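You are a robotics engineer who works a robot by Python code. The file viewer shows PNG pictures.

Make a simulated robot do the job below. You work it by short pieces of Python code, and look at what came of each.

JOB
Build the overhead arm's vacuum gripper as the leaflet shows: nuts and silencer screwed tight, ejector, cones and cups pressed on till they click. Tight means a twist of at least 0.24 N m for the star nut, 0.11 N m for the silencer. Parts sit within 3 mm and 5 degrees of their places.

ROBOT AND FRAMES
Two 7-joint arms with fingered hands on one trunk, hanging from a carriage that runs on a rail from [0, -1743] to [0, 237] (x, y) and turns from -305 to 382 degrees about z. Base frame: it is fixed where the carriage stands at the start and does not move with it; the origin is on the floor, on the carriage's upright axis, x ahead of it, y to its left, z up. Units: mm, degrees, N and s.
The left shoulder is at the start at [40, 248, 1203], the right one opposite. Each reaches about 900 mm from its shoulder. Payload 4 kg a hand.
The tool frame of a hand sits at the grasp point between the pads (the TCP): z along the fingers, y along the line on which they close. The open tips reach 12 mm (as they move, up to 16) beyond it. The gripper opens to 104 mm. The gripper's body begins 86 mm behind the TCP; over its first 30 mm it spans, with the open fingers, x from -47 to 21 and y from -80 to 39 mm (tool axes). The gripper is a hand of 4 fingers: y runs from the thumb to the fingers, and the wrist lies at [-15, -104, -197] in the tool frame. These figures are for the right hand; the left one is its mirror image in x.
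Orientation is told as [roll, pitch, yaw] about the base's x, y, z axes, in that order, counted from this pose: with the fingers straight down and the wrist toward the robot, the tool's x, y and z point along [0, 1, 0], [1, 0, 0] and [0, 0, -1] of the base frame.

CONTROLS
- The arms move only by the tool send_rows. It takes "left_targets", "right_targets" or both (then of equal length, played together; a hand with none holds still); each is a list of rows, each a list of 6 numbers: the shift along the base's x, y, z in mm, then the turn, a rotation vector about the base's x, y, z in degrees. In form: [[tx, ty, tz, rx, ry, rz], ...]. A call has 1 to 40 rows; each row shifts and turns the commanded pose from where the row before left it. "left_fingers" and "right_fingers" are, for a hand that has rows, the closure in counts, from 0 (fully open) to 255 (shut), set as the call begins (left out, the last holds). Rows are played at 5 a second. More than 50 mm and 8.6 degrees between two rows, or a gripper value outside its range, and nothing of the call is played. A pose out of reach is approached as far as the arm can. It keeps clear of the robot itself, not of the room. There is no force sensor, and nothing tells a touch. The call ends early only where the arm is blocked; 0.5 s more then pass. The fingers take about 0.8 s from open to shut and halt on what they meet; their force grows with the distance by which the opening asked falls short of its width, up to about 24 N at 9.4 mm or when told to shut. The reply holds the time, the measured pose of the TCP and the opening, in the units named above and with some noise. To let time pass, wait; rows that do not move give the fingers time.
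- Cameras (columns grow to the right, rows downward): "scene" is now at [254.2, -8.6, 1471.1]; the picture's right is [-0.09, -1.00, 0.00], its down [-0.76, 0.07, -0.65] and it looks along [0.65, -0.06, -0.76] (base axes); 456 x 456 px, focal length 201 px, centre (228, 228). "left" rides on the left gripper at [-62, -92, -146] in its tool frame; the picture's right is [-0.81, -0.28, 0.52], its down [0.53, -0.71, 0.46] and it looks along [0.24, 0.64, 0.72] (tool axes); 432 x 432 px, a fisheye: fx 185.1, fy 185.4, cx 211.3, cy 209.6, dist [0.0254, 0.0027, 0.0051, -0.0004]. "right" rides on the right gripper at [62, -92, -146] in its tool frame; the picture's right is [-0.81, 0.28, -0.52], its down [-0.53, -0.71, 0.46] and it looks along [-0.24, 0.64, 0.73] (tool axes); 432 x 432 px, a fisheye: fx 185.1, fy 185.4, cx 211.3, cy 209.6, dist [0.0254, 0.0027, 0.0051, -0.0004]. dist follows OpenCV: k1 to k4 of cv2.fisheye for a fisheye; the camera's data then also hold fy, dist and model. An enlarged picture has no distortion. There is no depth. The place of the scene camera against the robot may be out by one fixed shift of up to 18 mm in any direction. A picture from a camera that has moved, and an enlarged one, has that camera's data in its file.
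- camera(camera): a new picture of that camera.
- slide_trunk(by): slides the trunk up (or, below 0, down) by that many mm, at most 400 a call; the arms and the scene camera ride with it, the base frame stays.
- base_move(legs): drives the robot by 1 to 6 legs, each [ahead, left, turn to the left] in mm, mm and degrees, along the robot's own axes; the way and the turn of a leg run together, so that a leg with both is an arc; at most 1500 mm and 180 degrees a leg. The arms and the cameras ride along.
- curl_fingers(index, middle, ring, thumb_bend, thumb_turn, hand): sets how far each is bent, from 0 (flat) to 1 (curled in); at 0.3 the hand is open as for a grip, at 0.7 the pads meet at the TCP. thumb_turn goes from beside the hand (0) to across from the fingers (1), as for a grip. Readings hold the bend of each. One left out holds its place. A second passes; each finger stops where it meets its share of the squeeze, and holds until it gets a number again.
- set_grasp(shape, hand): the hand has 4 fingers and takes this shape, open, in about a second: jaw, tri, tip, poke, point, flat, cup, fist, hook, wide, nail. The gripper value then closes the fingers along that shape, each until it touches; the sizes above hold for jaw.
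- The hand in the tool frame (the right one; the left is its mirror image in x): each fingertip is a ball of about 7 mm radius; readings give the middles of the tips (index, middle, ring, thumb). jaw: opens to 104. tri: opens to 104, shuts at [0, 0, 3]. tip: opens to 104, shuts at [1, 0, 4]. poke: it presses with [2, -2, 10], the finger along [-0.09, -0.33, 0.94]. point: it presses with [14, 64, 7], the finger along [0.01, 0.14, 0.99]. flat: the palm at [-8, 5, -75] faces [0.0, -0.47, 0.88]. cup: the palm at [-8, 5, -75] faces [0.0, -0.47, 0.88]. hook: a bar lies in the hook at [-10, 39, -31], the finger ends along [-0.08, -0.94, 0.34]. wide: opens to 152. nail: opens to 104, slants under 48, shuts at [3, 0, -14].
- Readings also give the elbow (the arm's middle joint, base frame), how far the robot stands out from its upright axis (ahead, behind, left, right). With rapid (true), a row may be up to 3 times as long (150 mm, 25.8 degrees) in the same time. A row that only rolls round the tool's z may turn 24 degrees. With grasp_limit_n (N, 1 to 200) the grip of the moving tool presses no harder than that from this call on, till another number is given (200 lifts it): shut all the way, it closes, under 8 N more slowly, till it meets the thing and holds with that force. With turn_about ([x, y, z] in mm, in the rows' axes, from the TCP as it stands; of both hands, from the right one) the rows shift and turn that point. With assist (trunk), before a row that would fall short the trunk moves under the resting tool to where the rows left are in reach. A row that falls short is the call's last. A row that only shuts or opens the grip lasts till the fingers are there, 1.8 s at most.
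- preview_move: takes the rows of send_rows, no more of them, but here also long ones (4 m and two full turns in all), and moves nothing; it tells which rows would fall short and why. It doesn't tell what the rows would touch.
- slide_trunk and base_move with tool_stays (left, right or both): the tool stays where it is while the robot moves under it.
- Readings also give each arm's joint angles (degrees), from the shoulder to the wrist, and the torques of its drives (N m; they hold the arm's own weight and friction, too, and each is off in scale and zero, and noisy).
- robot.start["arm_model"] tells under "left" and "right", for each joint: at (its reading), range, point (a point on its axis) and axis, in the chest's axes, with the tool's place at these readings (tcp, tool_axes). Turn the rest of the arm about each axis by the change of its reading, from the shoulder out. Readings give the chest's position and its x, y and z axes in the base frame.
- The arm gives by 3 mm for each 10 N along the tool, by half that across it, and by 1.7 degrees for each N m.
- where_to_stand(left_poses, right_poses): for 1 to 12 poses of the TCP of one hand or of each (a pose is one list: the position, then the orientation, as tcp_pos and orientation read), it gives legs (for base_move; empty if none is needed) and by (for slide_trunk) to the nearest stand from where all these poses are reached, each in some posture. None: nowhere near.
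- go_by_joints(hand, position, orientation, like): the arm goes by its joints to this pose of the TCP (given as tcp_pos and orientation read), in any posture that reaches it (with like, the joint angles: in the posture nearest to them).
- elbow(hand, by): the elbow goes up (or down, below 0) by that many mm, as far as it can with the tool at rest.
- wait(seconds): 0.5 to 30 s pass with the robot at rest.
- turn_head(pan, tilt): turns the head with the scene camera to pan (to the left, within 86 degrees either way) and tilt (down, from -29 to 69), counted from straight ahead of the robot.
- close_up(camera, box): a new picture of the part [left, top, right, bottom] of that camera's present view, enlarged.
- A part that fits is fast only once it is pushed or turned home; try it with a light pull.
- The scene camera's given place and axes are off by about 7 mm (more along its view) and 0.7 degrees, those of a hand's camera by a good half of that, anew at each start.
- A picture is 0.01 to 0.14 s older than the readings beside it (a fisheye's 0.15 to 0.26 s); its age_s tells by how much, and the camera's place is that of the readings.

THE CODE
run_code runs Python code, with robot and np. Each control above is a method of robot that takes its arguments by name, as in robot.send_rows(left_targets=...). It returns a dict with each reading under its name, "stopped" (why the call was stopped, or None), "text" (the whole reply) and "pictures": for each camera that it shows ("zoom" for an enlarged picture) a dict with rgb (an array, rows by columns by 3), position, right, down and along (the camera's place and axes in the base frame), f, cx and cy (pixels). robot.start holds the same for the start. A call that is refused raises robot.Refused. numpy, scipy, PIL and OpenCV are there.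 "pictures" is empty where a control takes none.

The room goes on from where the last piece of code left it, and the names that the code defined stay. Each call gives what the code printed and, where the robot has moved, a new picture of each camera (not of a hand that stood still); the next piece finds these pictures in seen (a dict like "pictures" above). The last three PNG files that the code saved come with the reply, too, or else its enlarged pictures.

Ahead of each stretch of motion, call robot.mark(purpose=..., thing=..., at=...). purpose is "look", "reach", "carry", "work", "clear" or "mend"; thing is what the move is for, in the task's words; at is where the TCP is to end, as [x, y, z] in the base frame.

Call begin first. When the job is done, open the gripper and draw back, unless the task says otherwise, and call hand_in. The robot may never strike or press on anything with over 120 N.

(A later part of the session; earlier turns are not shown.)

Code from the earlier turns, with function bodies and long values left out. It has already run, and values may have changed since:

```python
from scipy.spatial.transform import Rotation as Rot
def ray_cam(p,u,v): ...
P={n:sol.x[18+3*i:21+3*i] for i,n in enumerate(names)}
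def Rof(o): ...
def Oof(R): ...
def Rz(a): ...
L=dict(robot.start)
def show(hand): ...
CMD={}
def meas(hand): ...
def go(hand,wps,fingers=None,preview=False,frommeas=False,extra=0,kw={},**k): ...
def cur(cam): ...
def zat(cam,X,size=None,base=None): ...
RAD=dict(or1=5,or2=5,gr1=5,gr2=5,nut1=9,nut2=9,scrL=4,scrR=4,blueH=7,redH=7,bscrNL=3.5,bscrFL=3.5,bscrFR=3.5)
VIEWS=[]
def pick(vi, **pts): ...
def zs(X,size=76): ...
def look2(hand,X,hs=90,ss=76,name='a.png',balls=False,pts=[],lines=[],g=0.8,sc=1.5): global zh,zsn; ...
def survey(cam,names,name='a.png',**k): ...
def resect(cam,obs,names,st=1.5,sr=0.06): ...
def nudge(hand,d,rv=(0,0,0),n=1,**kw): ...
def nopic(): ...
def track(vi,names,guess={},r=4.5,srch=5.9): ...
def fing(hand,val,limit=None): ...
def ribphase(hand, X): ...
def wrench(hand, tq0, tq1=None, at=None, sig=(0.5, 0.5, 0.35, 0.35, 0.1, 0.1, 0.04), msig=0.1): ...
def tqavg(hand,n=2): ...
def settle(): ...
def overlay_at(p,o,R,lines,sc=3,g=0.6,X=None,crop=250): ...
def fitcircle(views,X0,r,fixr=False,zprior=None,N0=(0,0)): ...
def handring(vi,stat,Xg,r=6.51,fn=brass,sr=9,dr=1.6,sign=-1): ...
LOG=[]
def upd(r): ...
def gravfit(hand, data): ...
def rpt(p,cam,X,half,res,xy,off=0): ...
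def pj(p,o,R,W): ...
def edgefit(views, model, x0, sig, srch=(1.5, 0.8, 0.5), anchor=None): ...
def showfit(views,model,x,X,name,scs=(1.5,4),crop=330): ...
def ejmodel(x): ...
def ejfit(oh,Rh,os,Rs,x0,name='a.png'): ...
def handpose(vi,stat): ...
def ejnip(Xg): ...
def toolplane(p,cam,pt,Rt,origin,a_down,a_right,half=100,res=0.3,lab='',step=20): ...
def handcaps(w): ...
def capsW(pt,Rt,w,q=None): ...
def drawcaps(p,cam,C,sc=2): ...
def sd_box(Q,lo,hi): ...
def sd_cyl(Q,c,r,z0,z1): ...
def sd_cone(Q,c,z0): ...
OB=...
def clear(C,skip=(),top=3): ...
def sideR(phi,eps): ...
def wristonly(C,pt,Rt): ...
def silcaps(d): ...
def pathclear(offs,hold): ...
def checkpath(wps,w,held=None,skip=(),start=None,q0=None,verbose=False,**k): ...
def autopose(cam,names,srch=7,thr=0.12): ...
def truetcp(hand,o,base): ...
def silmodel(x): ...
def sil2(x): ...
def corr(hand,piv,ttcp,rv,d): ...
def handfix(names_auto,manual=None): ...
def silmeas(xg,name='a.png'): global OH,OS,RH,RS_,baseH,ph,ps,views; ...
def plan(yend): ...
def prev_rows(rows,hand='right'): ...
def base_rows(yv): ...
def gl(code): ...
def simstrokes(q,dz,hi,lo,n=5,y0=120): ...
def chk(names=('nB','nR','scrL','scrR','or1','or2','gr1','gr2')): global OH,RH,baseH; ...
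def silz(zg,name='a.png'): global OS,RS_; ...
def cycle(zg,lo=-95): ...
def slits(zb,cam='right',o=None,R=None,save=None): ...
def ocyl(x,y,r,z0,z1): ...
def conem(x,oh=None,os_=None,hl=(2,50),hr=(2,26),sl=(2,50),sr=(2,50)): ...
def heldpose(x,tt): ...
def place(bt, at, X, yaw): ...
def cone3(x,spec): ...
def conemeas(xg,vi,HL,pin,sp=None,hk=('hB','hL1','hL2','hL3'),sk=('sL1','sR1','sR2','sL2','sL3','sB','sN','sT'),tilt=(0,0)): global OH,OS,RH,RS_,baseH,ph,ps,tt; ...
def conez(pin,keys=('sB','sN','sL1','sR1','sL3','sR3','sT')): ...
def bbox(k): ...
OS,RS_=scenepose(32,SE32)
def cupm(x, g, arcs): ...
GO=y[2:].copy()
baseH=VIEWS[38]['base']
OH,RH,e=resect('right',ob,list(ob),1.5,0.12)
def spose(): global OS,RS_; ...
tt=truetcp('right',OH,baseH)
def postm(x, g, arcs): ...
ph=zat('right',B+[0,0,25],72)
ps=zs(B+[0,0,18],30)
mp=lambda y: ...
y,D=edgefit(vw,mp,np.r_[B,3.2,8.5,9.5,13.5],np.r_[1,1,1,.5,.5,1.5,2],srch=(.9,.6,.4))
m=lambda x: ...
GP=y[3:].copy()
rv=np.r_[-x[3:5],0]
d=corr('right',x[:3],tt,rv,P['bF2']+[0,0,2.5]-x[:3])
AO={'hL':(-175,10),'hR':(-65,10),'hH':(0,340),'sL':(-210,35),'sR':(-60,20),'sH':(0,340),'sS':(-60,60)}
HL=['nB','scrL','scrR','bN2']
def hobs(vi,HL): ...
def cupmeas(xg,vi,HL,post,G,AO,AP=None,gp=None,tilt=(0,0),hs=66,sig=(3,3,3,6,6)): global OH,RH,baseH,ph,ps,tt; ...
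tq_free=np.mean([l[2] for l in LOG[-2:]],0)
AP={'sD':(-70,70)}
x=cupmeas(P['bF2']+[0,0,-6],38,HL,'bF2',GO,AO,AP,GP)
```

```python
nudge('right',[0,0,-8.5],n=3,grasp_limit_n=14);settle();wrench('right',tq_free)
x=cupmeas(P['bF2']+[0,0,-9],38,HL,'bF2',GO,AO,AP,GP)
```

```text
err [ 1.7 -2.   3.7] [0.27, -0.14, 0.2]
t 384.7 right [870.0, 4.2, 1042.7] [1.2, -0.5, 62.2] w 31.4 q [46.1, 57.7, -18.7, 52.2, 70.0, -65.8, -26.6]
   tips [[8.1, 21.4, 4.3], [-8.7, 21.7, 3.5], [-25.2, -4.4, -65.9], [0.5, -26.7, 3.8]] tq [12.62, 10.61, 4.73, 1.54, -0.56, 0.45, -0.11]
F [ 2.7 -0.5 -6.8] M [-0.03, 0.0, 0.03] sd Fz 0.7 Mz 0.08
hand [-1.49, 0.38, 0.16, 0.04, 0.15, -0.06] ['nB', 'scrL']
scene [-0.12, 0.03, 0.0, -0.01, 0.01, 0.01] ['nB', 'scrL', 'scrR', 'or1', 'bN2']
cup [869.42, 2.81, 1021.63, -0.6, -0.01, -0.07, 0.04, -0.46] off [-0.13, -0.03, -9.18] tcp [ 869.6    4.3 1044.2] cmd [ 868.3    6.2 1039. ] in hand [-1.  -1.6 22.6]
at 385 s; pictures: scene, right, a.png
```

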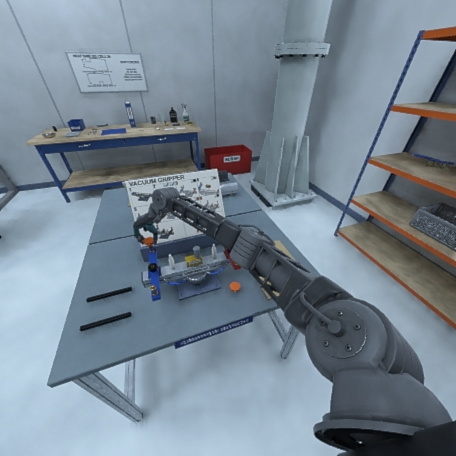

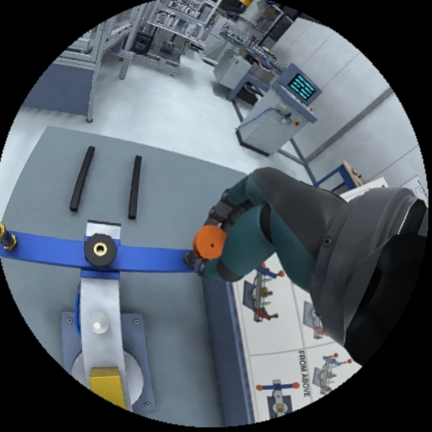

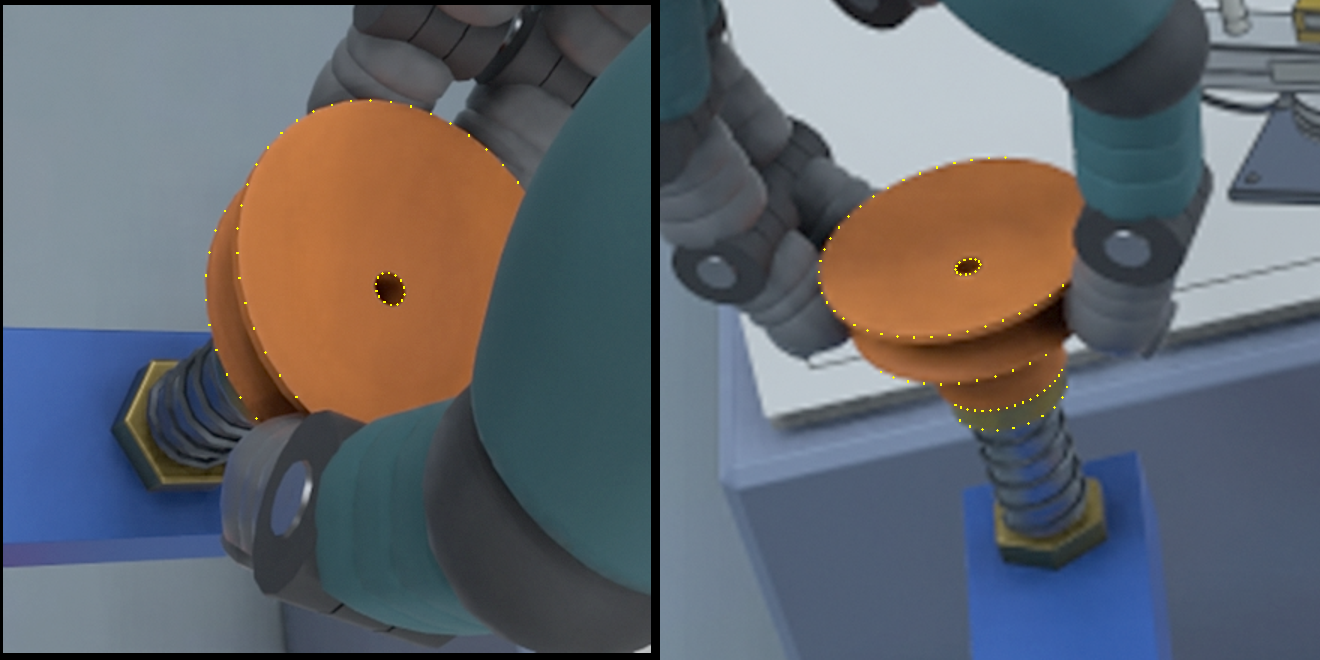

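```python
nudge('right',[0,0,-4],n=1);wrench('right',tq_free)
x=cupmeas(P['bF2']+[0,0,-9.3],38,HL,'bF2',GO,AO,AP,GP)
nudge('right',[0,0,12],n=3);settle();wrench('right',tq_free)
x=cupmeas(P['bF2']+[0,0,-8],38,HL,'bF2',GO,AO,AP,GP)
```

```text
err [ 1.4 -2.3  7.5] [0.35, -0.18, 0.2]
t 385.7 right [869.7, 3.9, 1042.5] [1.2, -0.6, 62.2] w 31.0 q [45.9, 57.6, -18.6, 52.1, 70.1, -65.6, -26.7]
   tips [[8.1, 21.4, 4.3], [-9.3, 21.1, 2.4], [-25.2, -4.4, -65.9], [0.5, -26.7, 3.8]] tq [9.9, 8.8, 3.5, 0.31, -1.0, 0.37, -0.15]
F [  4.7   0.9 -12.4] M [-0.04, -0.0, 0.05] sd Fz 0.7 Mz 0.08
hand [-0.67, -0.65, -0.05, -0.02, 0.03, -0.0] ['nB', 'scrL']
scene [-0.12, 0.01, -0.01, -0.02, 0.01, 0.01] ['nB', 'scrR', 'or1', 'bN2']
cup [869.42, 2.89, 1021.61, -0.24, -0.08, -0.06, -0.06, -0.54] off [-0.13, 0.05, -9.2] tcp [ 869.7    4.3 1043.6] cmd [ 868.3    6.2 1035. ] in hand [-0.9 -1.7 22. ]
err [ 1.5 -2.7 -3. ] [0.09, -0.04, 0.1]
t 386.6 right [869.8, 3.5, 1044.0] [1.2, -0.3, 62.1] w 29.8 q [46.3, 57.7, -18.8, 52.2, 69.6, -66.1, -26.4]
   tips [[9.3, 22.5, 3.9], [-8.0, 22.3, 4.2], [-25.2, -4.4, -65.9], [0.8, -25.4, 2.8]] tq [17.96, 13.44, 8.53, 5.08, 0.57, 0.24, 0.12]
F [-2.  -2.5  5.1] M [0.01, 0.01, 0.1] sd Fz 0.7 Mz 0.08
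hand [-0.94, -0.41, 1.29, -0.04, 0.09, -0.01] ['nB', 'scrL']
scene [-0.1, 0.01, -0.03, -0.02, 0.01, 0.01] ['nB', 'scrL', 'scrR', 'or1', 'bN2']
cup [869.38, 2.87, 1021.67, -0.37, -0.03, -0.06, 0.04, -0.3] off [-0.18, 0.03, -9.14] tcp [ 868.9    4.  1044.5] cmd [ 868.3    6.2 1047. ] in hand [-1.5 -0.9 22.8]
at 387 s; pictures: scene, a.png
```

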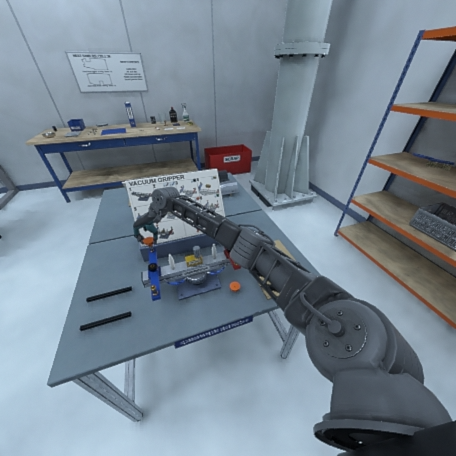

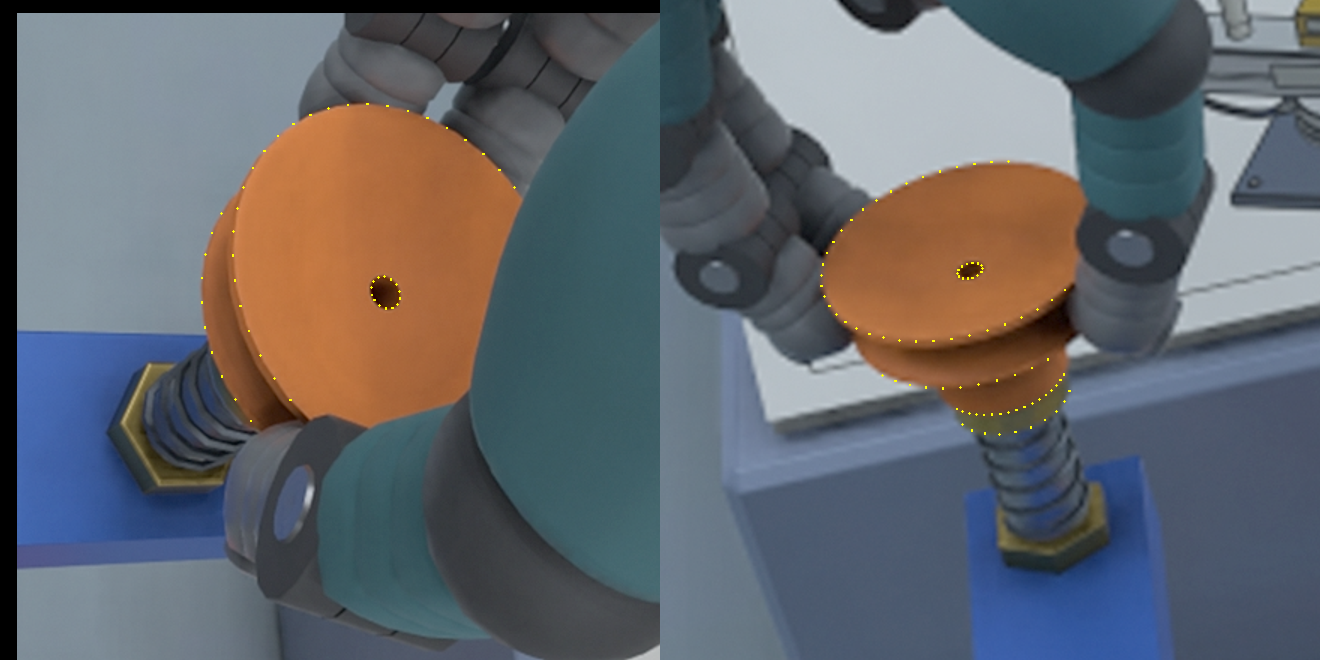

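```python
robot.mark(purpose='clear',thing='orange cup',at=[865,0,1095])
fing('right',88)
def obox(lo,hi):
    lo=np.array(lo,float);hi=np.array(hi,float)
    def f(Q):
        d=np.maximum(lo-Q,Q-hi);return np.linalg.norm(np.maximum(d,0),axis=1)+np.minimum(d.max(1),0)
    return f
OB['redbar']=obox([671,-321.3,969.5],[850,-293.4,985.5]);OB['redcheek']=obox([737,-330,969],[783,-284,980])
OB['cupF']=ocyl(869.5,2.8,21,1021,1048)
O1=np.array([665.1,-295.0,871.7])
def tiltR(yaw,al,be=0):
    return Rof([0,0,yaw])@Rot.from_rotvec(np.radians([be,al,0])).as_matrix()
res=[]
for yaw in range(-150,-39,10):
    for al in(12,15,18):
        for be in(-0.18*al,0,0.18*al):
            R_=tiltR(yaw,al,be);p_=np.r_[O1[:2],869.8]-R_@[0,-1.5,3.6]
            c=clear(capsW(p_,R_,38),skip=('or1','table'),top=1)[0];res.append((c[0],yaw,al,round(be,1),c[1],c[2]))
for al in(12,15,18): print(sorted([r for r in res if r[2]==al],reverse=True)[:6])
print(tiltR(-90,15)[:,2])
```

```text
fingers 88 err [ 2.1 -4.2  0.5] w 67.7 tq [15.91, 10.97, 6.95, 3.89, 0.37, 0.59, 0.12] tips [[9.2, 40.7, 4.3], [-8.3, 41.7, 3.1], [-0.1, -41.9, 2.9]]
[(9.3, -100, 12, 2.2, 'redbar', 'palm'), (8.9, -110, 12, 2.2, 'redbar', 'palm'), (8.6, -100, 12, 0, 'redbar', 'palm'), (8.4, -110, 12, 0, 'redbar', 'palm'), (8.1, -100, 12, -2.2, 'redbar', 'palm'), (7.6, -110, 12, -2.2, 'redbar', 'palm')]
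[(14.6, -100, 15, 2.7, 'redbar', 'palm'), (13.8, -100, 15, 0, 'redbar', 'palm'), (13.1, -100, 15, -2.7, 'redbar', 'palm'), (12.8, -110, 15, 2.7, 'plate', 'thumbtip'), (12.5, -110, 15, 0, 'plate', 'thumbtip'), (12.4, -90, 15, 2.7, 'redbar', 'palm')]
[(17.2, -90, 18, 3.2, 'redbar', 'palm'), (17.1, -90, 18, 0, 'redbar', 'palm'), (16.9, -90, 18, -3.2, 'redbar', 'palm'), (16.5, -100, 18, 3.2, 'plate', 'thumbtip'), (16.0, -100, 18, 0, 'plate', 'thumbtip'), (15.7, -100, 18, -3.2, 'plate', 'thumbtip')]
[ 0.3  0.  -1. ]
at 388 s; pictures: scene, right
```

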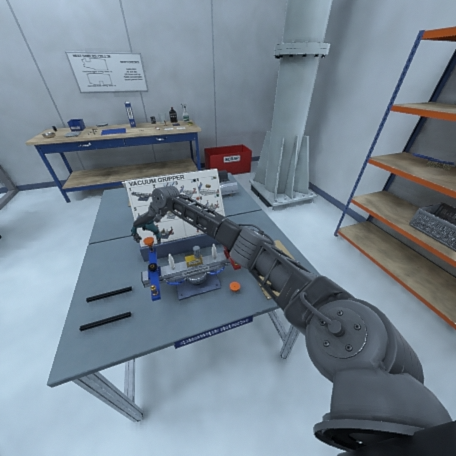

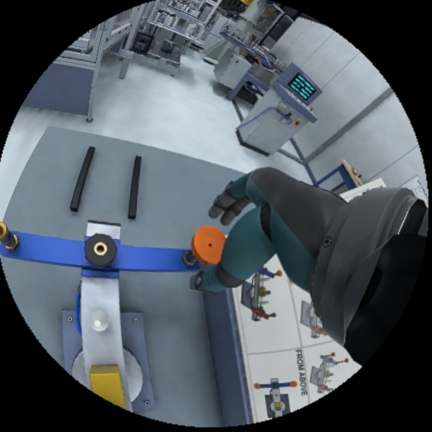

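```python
RG=tiltR(-95,14.5,1.0);pG=np.r_[O1[:2],869.8]-RG@[0,-1.8,3.6]+[-1.5,3,0];zt=RG[:,2]
pc,Rc=CMD['right']
wps=[(pc+[0,0,55],Rc),([690,-170,1115],[0,0,-25]),(pG-zt*190+[-12,0,0],RG),(pG-zt*60+[-4,0,0],RG),(pG-zt*22,RG)]
kw=dict(blend=[25,90,50,20],w=8.0)
k2=dict(blend=kw['blend'])
q,end=checkpath(wps,41,**k2);r=go('right',wps,preview=True,**kw);print(pG,Oof(RG))
```

```text
28 rows; least clearances [(12.1, 0, 'cupF', 'thumbtip'), (17.0, 27, 'or1', 'middletip'), (20.4, 26, 'redbar', 'index'), (27.2, 25, 'redbar', 'index')] q end [  8.  97. -50. 110.  66. -85. 186.] margin -14 elbow [ 527.1 -437.8 1320.7]
27 rows: every row is in reach
right fingertips at the last pose, as now bent (base frame): [[664.0, -338.0, 892.0], [648.0, -337.0, 888.0], [620.0, -287.0, 943.0], [662.0, -254.0, 892.0]]
[ 662.5 -293.8  873.3] [ 14.5   1.  -94.9]
at 388 s; pictures: scene
```

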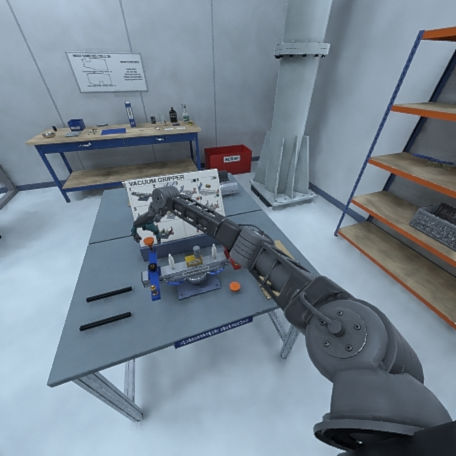

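```python
wps=wps[:-1]+[(pG,RG)]
q,end=checkpath(wps,41,**k2);r=go('right',wps,preview=True,**kw)
if 'every row' in r['text']:
    robot.mark(purpose='reach',thing='orange cup',at=pG.tolist())
    go('right',wps,**kw);settle()
    v=survey('right',['or1','scrR','bscrNL','gr1','gr2','bscrFL','rN','nR'],'b.png',cols=8,srch=5)
    look2('right',O1+[0,0,30],hs=130,ss=70)
```

```text
29 rows; least clearances [(9.9, 28, 'table', 'middletip'), (12.0, 0, 'cupF', 'thumbtip'), (12.2, 27, 'or1', 'indextip'), (22.4, 26, 'redbar', 'index')] q end [  8.  93. -50. 106.  64. -84. 185.] margin -13 elbow [ 528.7 -435.5 1300.7]
28 rows: every row is in reach
right fingertips at the last pose, as now bent (base frame): [[670.0, -338.0, 871.0], [654.0, -338.0, 866.0], [626.0, -287.0, 921.0], [668.0, -255.0, 871.0]]
rows 28 err [ 1.3 -1.4 -1. ] [-0.08, 0.11, 0.18]
["right joints allow a turn about the tool's z of: [160.0, -130.0]"]
t 395.4 right [663.8, -295.2, 872.3] [14.4, 0.9, -94.7] w 67.8 q [4.8, -1.5, 48.1, 105.8, -44.2, -102.0, 100.0]
   tips [[9.2, 40.7, 4.3], [-8.3, 41.7, 3.1], [-25.1, -7.6, -55.1], [-0.1, -41.9, 2.9]] tq [7.0, 6.16, 0.45, 7.11, -0.69, 0.23, 0.11]
view 39 right ['or1', 'scrR', 'bscrNL', 'gr1', 'gr2', 'bscrFL', 'rN', 'nR']
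at 396 s; pictures: scene, right, b.png, a.png
```

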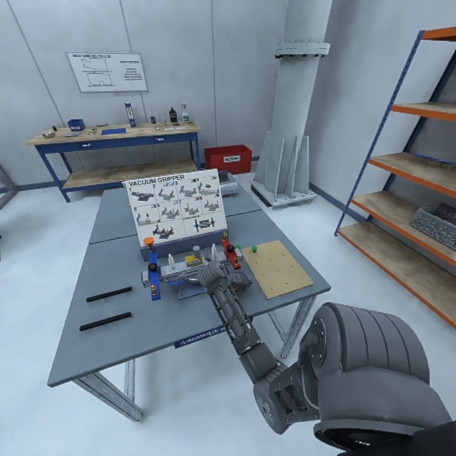

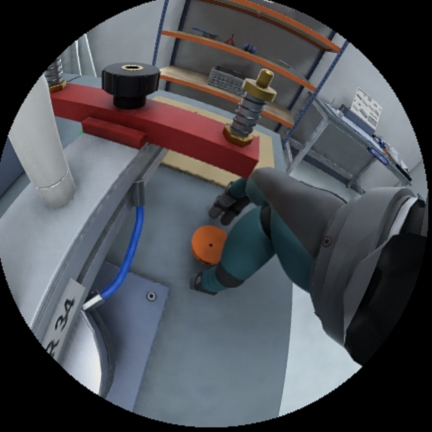

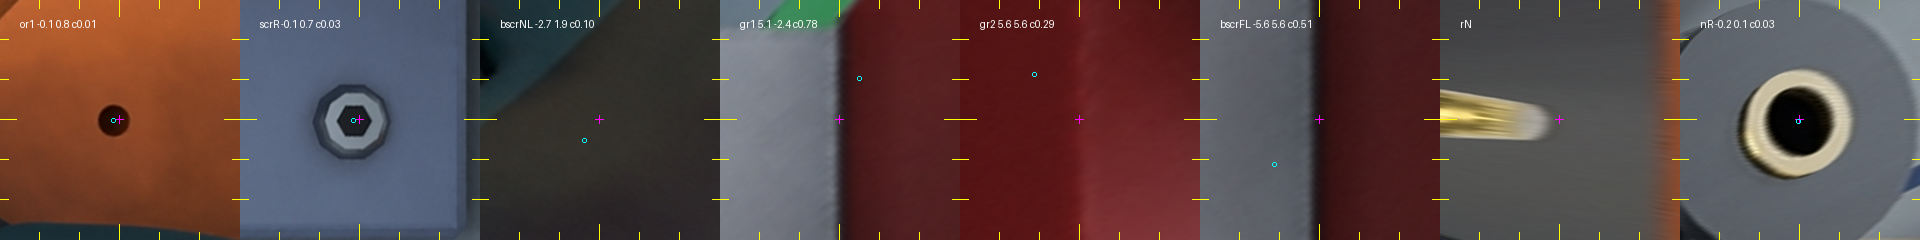

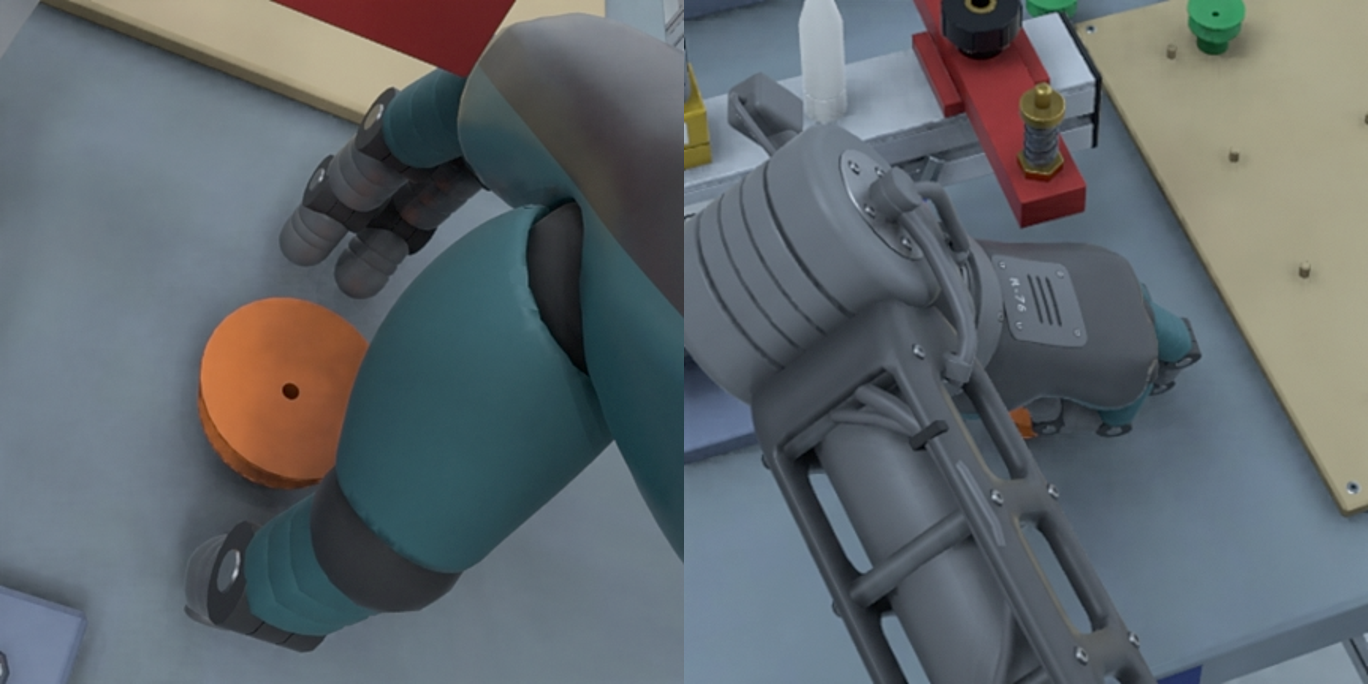

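```python
print(L['right_elbow'],clear(capsW(*meas('right'),41,np.array(L['right_joint angles'])),top=5))
pick(39,bscrNL=None,gr1=None,gr2=None,bscrFL=None);ob=VIEWS[39]['obs'];baseH=VIEWS[39]['base']
OH,RH,e=resect('right',ob,list(ob),1.5,0.1);print(np.round(e,2))
tt=truetcp('right',OH,baseH);Rt=meas('right')[1];print('true tcp',tt,'cmd',CMD['right'][0],'groove centre in tool',Rt.T@(np.r_[P['or1'][:2],869.8]-tt))
nopic()
```

```text
[270.7, -257.8, 984.2] [(8.9, 'table', 'middletip'), (12.3, 'or1', 'thumbtip'), (13.0, 'redbar', 'palm'), (16.8, 'plate', 'thumbtip'), (24.7, 'rN', 'palm')]
[ 0.5 -0.5 -0.1 -0.1  0.1  0. ]
true tcp [ 664.4 -296.3  873.1] cmd [ 662.5 -293.8  873.3] groove centre in tool [-0.5 -1.3  3.3]
at 396 s; pictures: z.png
```

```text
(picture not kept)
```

```python
fing('right',255,limit=9)
ob=hobs(39,['scrR','nR']);OH,RH,e=resect('right',ob,list(ob),1.5,0.1);baseH=cur('right');tt=truetcp('right',OH,baseH)
A1={'hL':(-175,10),'hR':(-40,10),'hH':(0,340)}
ph=zat('right',O1,60);m=lambda x:cupm(x,GO,A1);views=[(ph,OH,RH,list(A1),1)]
x,D=edgefit(views,m,np.r_[O1[:2],849.5,0,0],np.r_[3,3,1.5,8,8],srch=(2.5,1.5,.8,.5,.3));print(np.round(x,2).tolist())
showfit(views,m,x,O1,'a.png',scs=(1.8,),crop=380)
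bt,at=heldpose(x,tt);print(tt,bt,np.round(at,3).tolist())
```

```text
fingers 255 err [ 1.3 -1.4 -1.1] w 35.0 tq [7.6, 6.0, 0.26, 6.3, -0.68, 0.22, 0.06] tips [[8.3, 23.2, 4.5], [-9.4, 23.0, 3.7], [0.2, -25.1, 3.9]]
[665.07, -295.65, 849.72, 0.11, -1.35]
[ 664.3 -296.3  873.1] [-5.2 -0.3 22.8] [0.228, -0.012, -0.974]
at 398 s; pictures: scene, right, a.png
```

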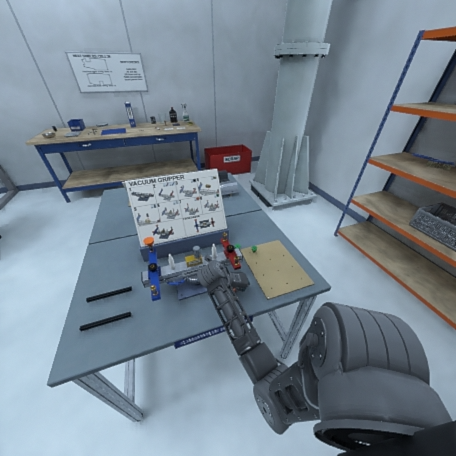

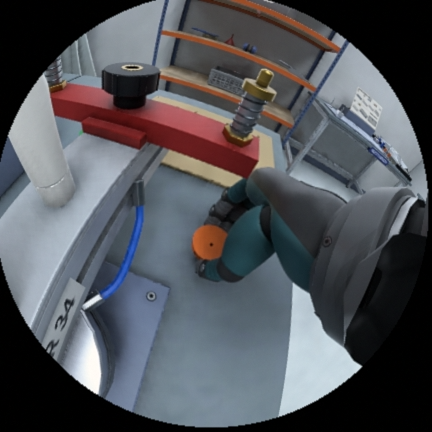

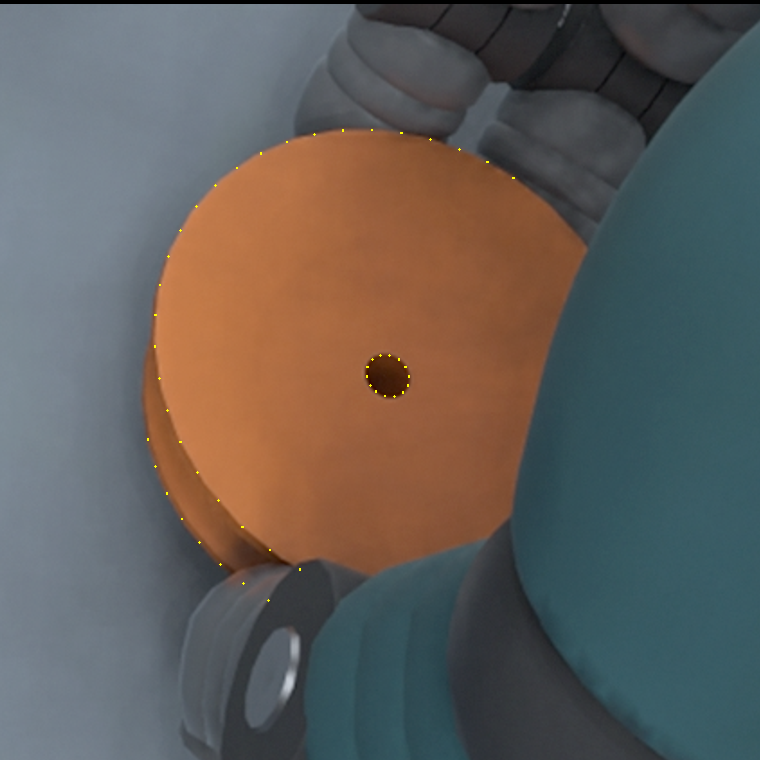

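```python
OB.pop('or1',None);SE32=['nB','nR','scrL','scrR','gr1','bN2','rN','rF'];pick(32,rN=(359,597),rF=(601,597))
pc,Rc=CMD['right']
held=[(bt+at*9,bt+at*10,9.5),(bt+at*20,bt+at*21,21)]
for yw in(40,65):
    pT,RT=place(bt,at,P['bN2']+[0,0,18],yw);pT=pT+[-1.0,2.5,-1]
    _,Rm_=place(bt,at,P['bN2'],-20)
    wps=[(pc+[-28,0,65],Rc),([600,-270,1050],Rz(15)@Rc),([615,-130,1105],Rm_),(pT+[0,0,28],RT),(pT,RT)]
    kw=dict(blend=[35,70,70,18],w=8.0)
    q,end=checkpath(wps,26,held=held,blend=kw['blend']);r=go('right',wps,preview=True,**kw);print(pT,Oof(RT))
```

```text
23 rows; least clearances [(10.8, 0, 'table', 'held'), (15.9, 22, 'bN2', 'held'), (24.5, 1, 'redbar', 'index'), (25.4, 2, 'redbar', 'held')] q end [  19.   16.   30.  114.   22. -102.    3.] margin 13 elbow [ 386.5 -235.1 1021.4]
22 rows: every row is in reach
right fingertips at the last pose, as now bent (base frame): [[663.0, 24.0, 1069.0], [675.0, 10.0, 1065.0], [672.0, -32.0, 1124.0], [632.0, -15.0, 1068.0]]
[ 651.2    4.5 1071.3] [13.2  0.7 40.1]
27 rows; least clearances [(10.5, 0, 'table', 'held'), (15.9, 26, 'bN2', 'held'), (24.3, 1, 'redbar', 'index'), (26.0, 2, 'redbar', 'held')] q end [  22.   21.   32.  104.   38. -107.  -16.] margin 8 elbow [ 417.3 -237.6 1039.5]
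26 rows: every row is in reach
right fingertips at the last pose, as now bent (base frame): [[653.0, 27.0, 1069.0], [669.0, 19.0, 1065.0], [684.0, -20.0, 1124.0], [641.0, -22.0, 1068.0]]
[ 651.     4.7 1071.3] [13.2  0.7 65.1]
at 398 s; pictures: scene
```

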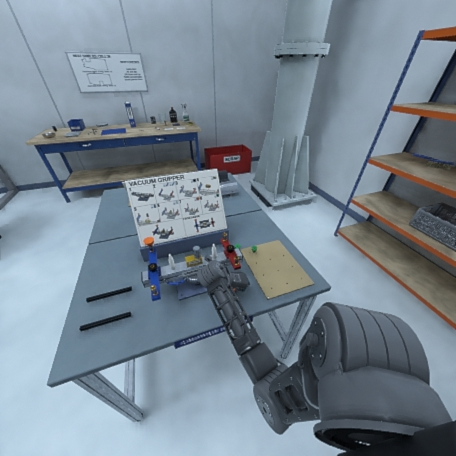

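```python
robot.mark(purpose='carry',thing='orange cup',at=pT.tolist())
go('right',wps,**kw);settle()
v=survey('right',['bN2','nB','scrL','scrR','rN','nR','gr1'],'b.png',cols=7,srch=5)
look2('right',P['bN2']+[0,0,20],hs=90,ss=40)
```

```text
rows 26 err [ 1.4 -3.4 -0.9] [-0.13, -0.01, 0.32]
["right joints allow a turn about the tool's z of: [60.0, -110.0]"]
t 403.8 right [652.4, 1.3, 1070.4] [13.1, 0.8, 65.4] w 33.2 q [17.3, 28.3, 28.2, 104.1, 46.7, -101.3, -11.0]
   tips [[8.3, 23.2, 4.5], [-9.2, 22.4, 3.6], [-25.2, -5.2, -65.4], [0.2, -25.1, 3.9]] tq [12.7, 9.31, 3.97, 5.37, 0.28, 0.68, 0.15]
view 40 right ['bN2', 'nB', 'scrL', 'scrR', 'gr1']
at 404 s; pictures: scene, right, b.png, a.png
```

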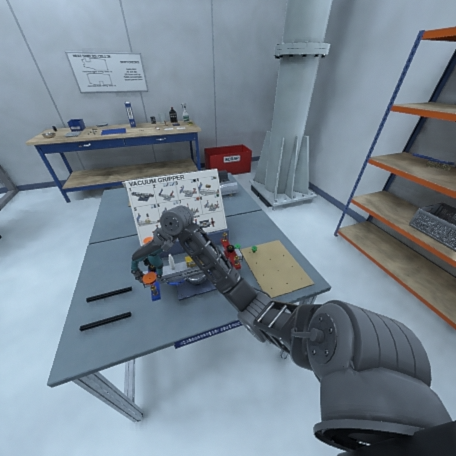

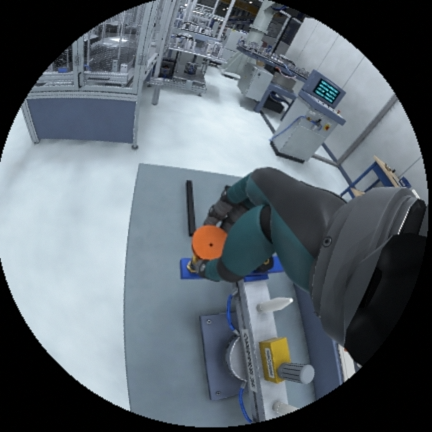

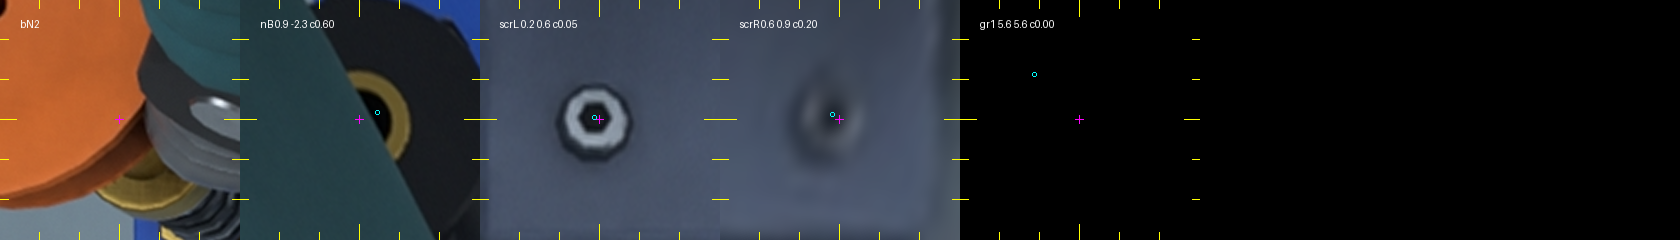

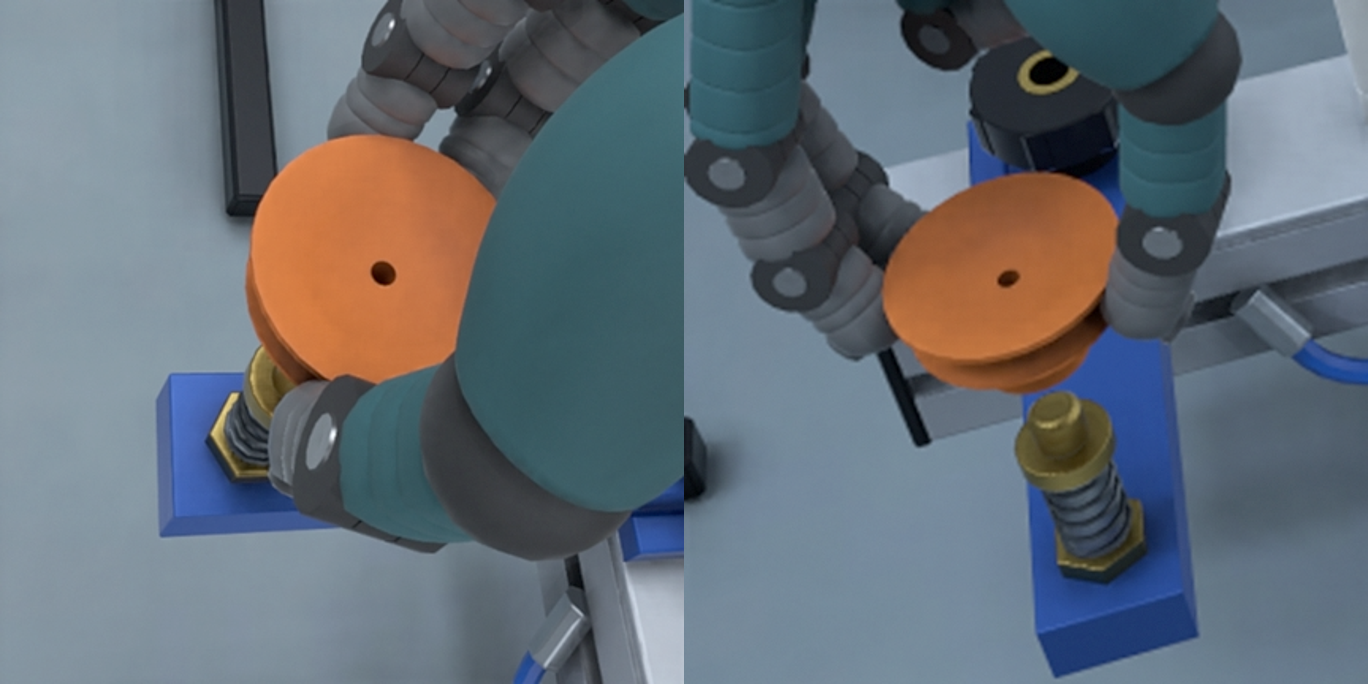

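```python
P['tipL']=np.array([760.0,-67.9,1044.9]);P['silT']=np.array([760.1,-168.9,1049.3]);RAD['silT']=12
v=survey('right',['tipL','silT','nB','scrL','scrR'],'b.png',cols=5,srch=4)
spose();print(P['bN2'])
```

```text
view 41 right ['tipL', 'silT', 'nB', 'scrL', 'scrR']
scene [-0.06, -0.02, -0.04, -0.01, 0.01, 0.01] ['nR', 'scrL', 'gr1', 'rN', 'rF']
[ 651.6    1.7 1030.9]
at 404 s; pictures: b.png
```

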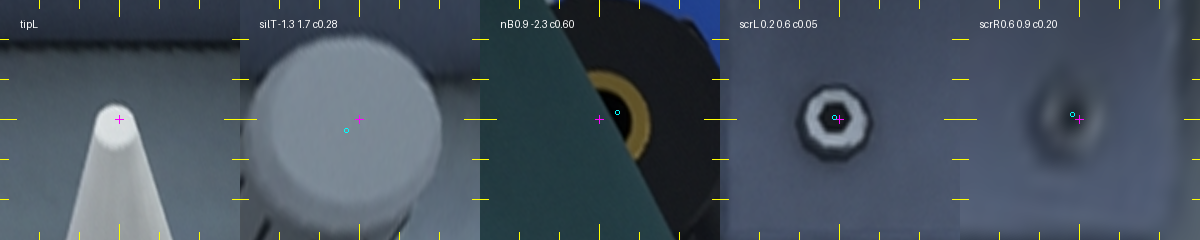

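```python
pick(41,tipL=(115,126),silT=(354,120),nB=(599,122),scrR=None);HL=['tipL','silT','nB','scrL']
ob=VIEWS[41]['obs'];OH,RH,e=resect('right',ob,list(ob),1.5,0.12);print(np.round(e,2),{n:round(float(np.linalg.norm(np.cross(P[n]-OH,RH@ray_cam(*ob[n][:3])))),1) for n in ob})
B=P['bN2'];ph=zat('right',B+[0,0,10],60);ps=zs(B+[0,0,0],30)
AP={'hC':(-90,-10),'sT':(0,345),'sC':(-130,130),'sD':(-70,70)}
mp=lambda y:postm(y[:3],GP,AP);vw=[(ph,OH,RH,['hC'],1),(ps,OS,RS_,['sT','sC','sD'],1)]
y,D=edgefit(vw,mp,B.copy(),np.r_[1,1,.1],srch=(.9,.6,.4));print('post',np.round(y,2).tolist());showfit(vw,mp,y,B,'b.png',scs=(1.5,1.7),crop=250)
P['bN2']=y.copy();tt=truetcp('right',OH,VIEWS[41]['base']);Rt=meas('right')[1]
AO={'hL':(-175,5),'hR':(-45,5),'hH':(0,340),'sL':(-220,50),'sR':(-50,40),'sH':(0,340)}
AP={'hC':(-90,-10),'sC':(-100,100),'sD':(-70,70)}
x=cupmeas(tt+Rt@bt,41,HL,'bN2',GO,AO,AP,GP)
```

```text
[-0.1 -0.3  0.9 -0.   0.1 -0.1] {'silT': 0.2, 'nB': 0.1, 'scrL': 0.2, 'tipL': 0.3}
post [651.37, 1.94, 1030.93]
hand [-0.56, -0.69, 1.53, -0.01, 0.02, 0.05] ['tipL', 'nB', 'scrL']
scene [-0.06, -0.02, -0.04, -0.01, 0.01, 0.01] ['nR', 'scrL', 'gr1', 'rN', 'rF']
cup [651.91, 0.97, 1047.3, -0.5, -1.13, 0.15, -0.12, -0.21] off [0.54, -0.97, 16.38] tcp [ 652.2    1.5 1071. ] cmd [ 651.     4.7 1071.3] in hand [-5.3 -0.3 23.1]
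at 404 s; pictures: b.png, a.png
```

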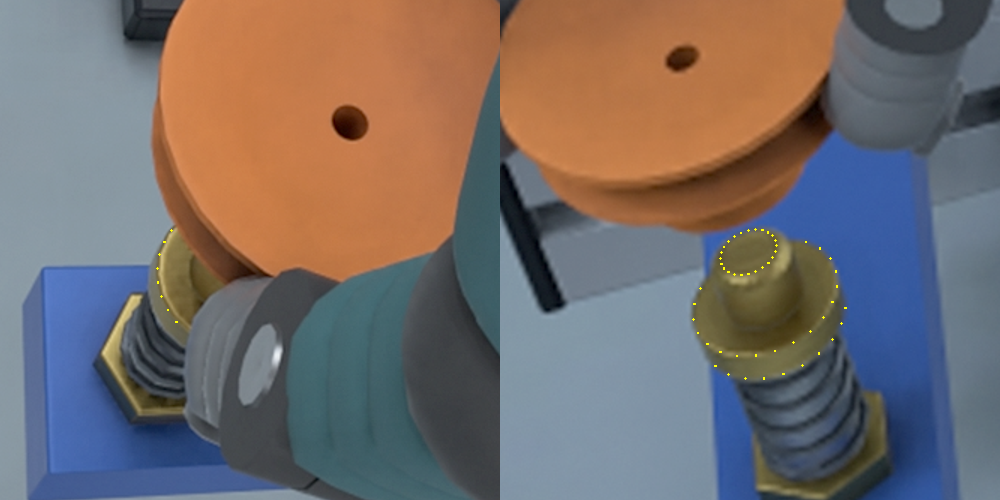

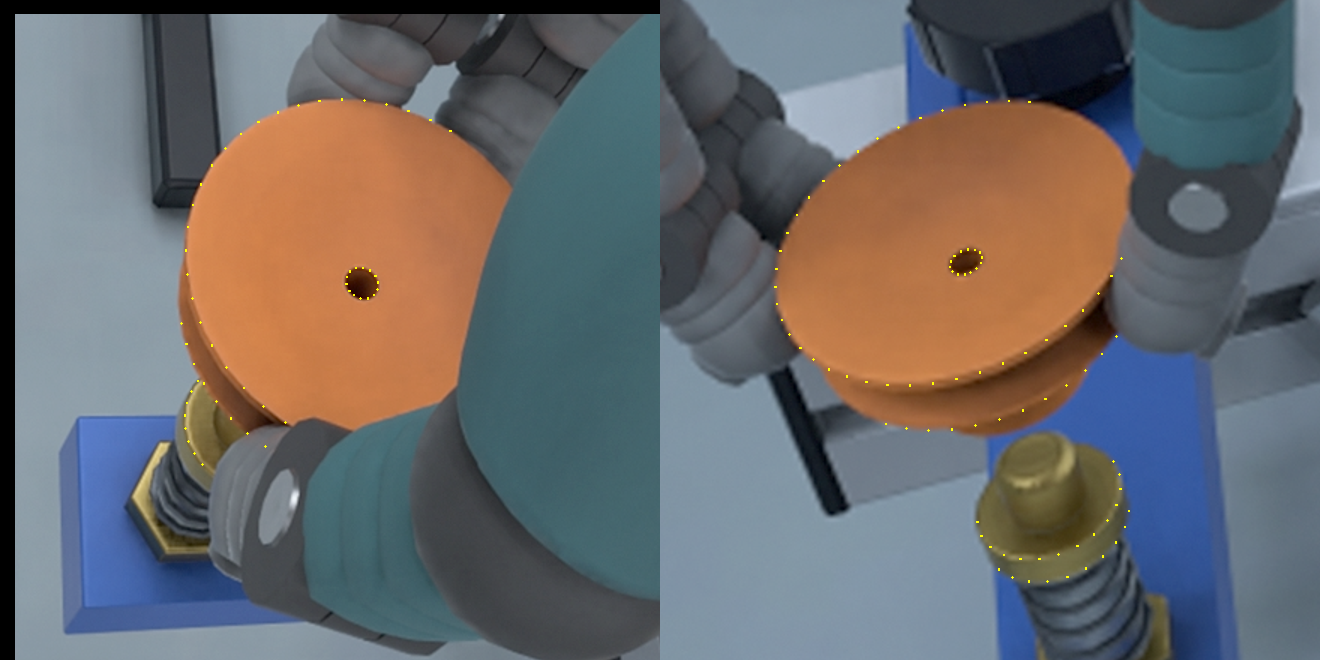

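```python
rv=np.r_[-x[3:5]*0.7,0];d=corr('right',x[:3],tt,rv,P['bN2']+[0,0,2.5]-x[:3]);print(d)
nudge('right',d,rv,n=3);settle()
AO['sS']=(-25,35);AP={'hC':(-70,-20),'sC':(-70,70),'sD':(-70,70)}
x=cupmeas(P['bN2']+[0,0,2.5],41,HL,'bN2',GO,AO,AP,GP)
```

```text
[ -0.2   0.8 -13.9]
err [ 1.2 -3.  -1.3] [-0.11, 0.24, 0.31]
t 405.3 right [652.0, 2.5, 1056.2] [14.2, 0.9, 65.4] w 32.0 q [16.4, 27.5, 28.5, 103.0, 46.8, -100.0, -11.7]
   tips [[7.5, 21.6, 5.0], [-8.1, 21.8, 4.1], [-25.2, -5.2, -65.4], [0.2, -25.1, 3.9]] tq [12.26, 9.49, 3.26, 5.04, 0.35, 0.63, 0.1]
hand [-0.67, 0.08, 1.49, 0.03, 0.05, -0.01] ['tipL', 'scrL']
scene [-0.08, -0.02, -0.03, -0.01, 0.01, 0.0] ['nR', 'scrL', 'gr1', 'rN', 'rF']
cup [651.19, 1.66, 1034.38, -1.19, -0.91, -0.18, -0.08, 0.07] off [-0.19, -0.28, 3.45] tcp [ 651.6    2.7 1057.8] cmd [ 650.8    5.5 1057.5] in hand [-5.8 -0.7 22.7]
at 406 s; pictures: scene, right, a.png
```

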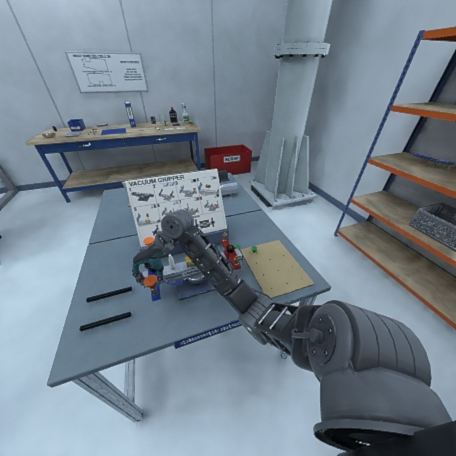

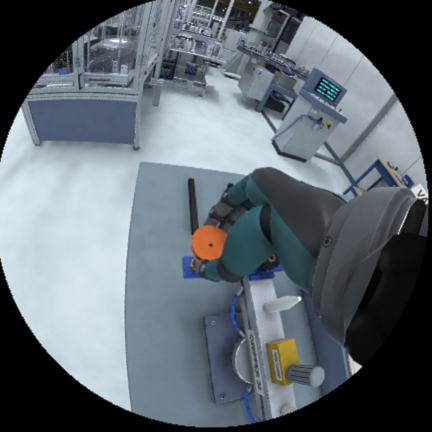

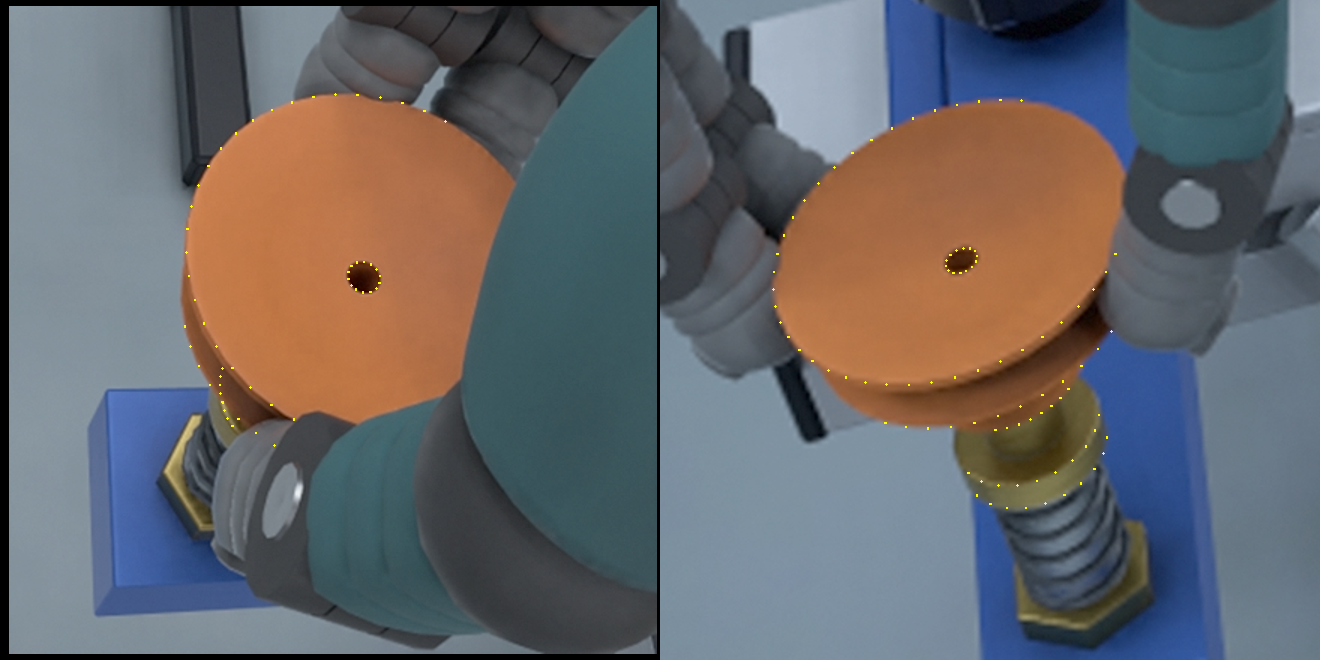

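```python
tq_free=np.mean([l[2] for l in LOG[-2:]],0)
robot.mark(purpose='work',thing='orange cup',at=(CMD['right'][0]+[0,0,-20]).tolist())
nudge('right',[0.2,0.1,-9],[0.5,0.4,0],n=3);F=wrench('right',tq_free)
AP={'sD':(-70,70)}
if F[2]>-3.5:
    nudge('right',[0,0,-11],n=3,grasp_limit_n=14);settle();wrench('right',tq_free)
    x=cupmeas(P['bN2']+[0,0,-9],41,HL,'bN2',GO,AO,AP,GP)
```

```text
err [ 1.3 -2.1 -0.1] [0.01, -0.01, 0.31]
t 406.9 right [652.3, 3.5, 1048.4] [14.6, 0.4, 65.4] w 32.0 q [15.4, 26.8, 28.9, 102.7, 47.0, -98.7, -12.5]
   tips [[7.5, 21.6, 5.0], [-8.1, 21.8, 4.1], [-25.2, -5.2, -65.4], [-0.6, -27.3, 3.1]] tq [12.16, 9.4, 3.45, 5.48, 0.58, 0.65, 0.06]
F [-0.   0.4  0. ] M [0.04, 0.02, 0.11] sd Fz 0.7 Mz 0.08
err [ 1.7 -2.3  4.6] [0.2, -0.32, 0.31]
t 407.8 right [652.7, 3.3, 1042.1] [14.4, 0.1, 65.4] w 33.6 q [14.8, 26.4, 29.1, 102.5, 47.0, -97.8, -13.1]
   tips [[8.6, 21.9, 3.9], [-9.2, 20.5, 3.0], [-25.2, -5.2, -65.4], [2.3, -26.1, 3.3]] tq [8.0, 7.6, 1.53, 1.81, -0.47, 0.24, -0.08]
F [  0.9   1.9 -10.6] M [0.01, -0.01, -0.04] sd Fz 0.7 Mz 0.08
hand [-0.2, -0.25, 0.62, 0.0, 0.01, -0.01] ['tipL', 'scrL']
scene [-0.09, -0.02, -0.01, -0.0, 0.0, -0.01] ['nR', 'scrL', 'gr1', 'rN']
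cup [651.73, 2.02, 1021.59, -0.48, -0.48, -0.13, -0.14, -0.17] off [0.36, 0.08, -9.34] tcp [ 653.6    3.2 1043.4] cmd [ 651.     5.6 1037.5] in hand [-4.3 -1.8 21.4]
at 408 s; pictures: scene, right, a.png
```

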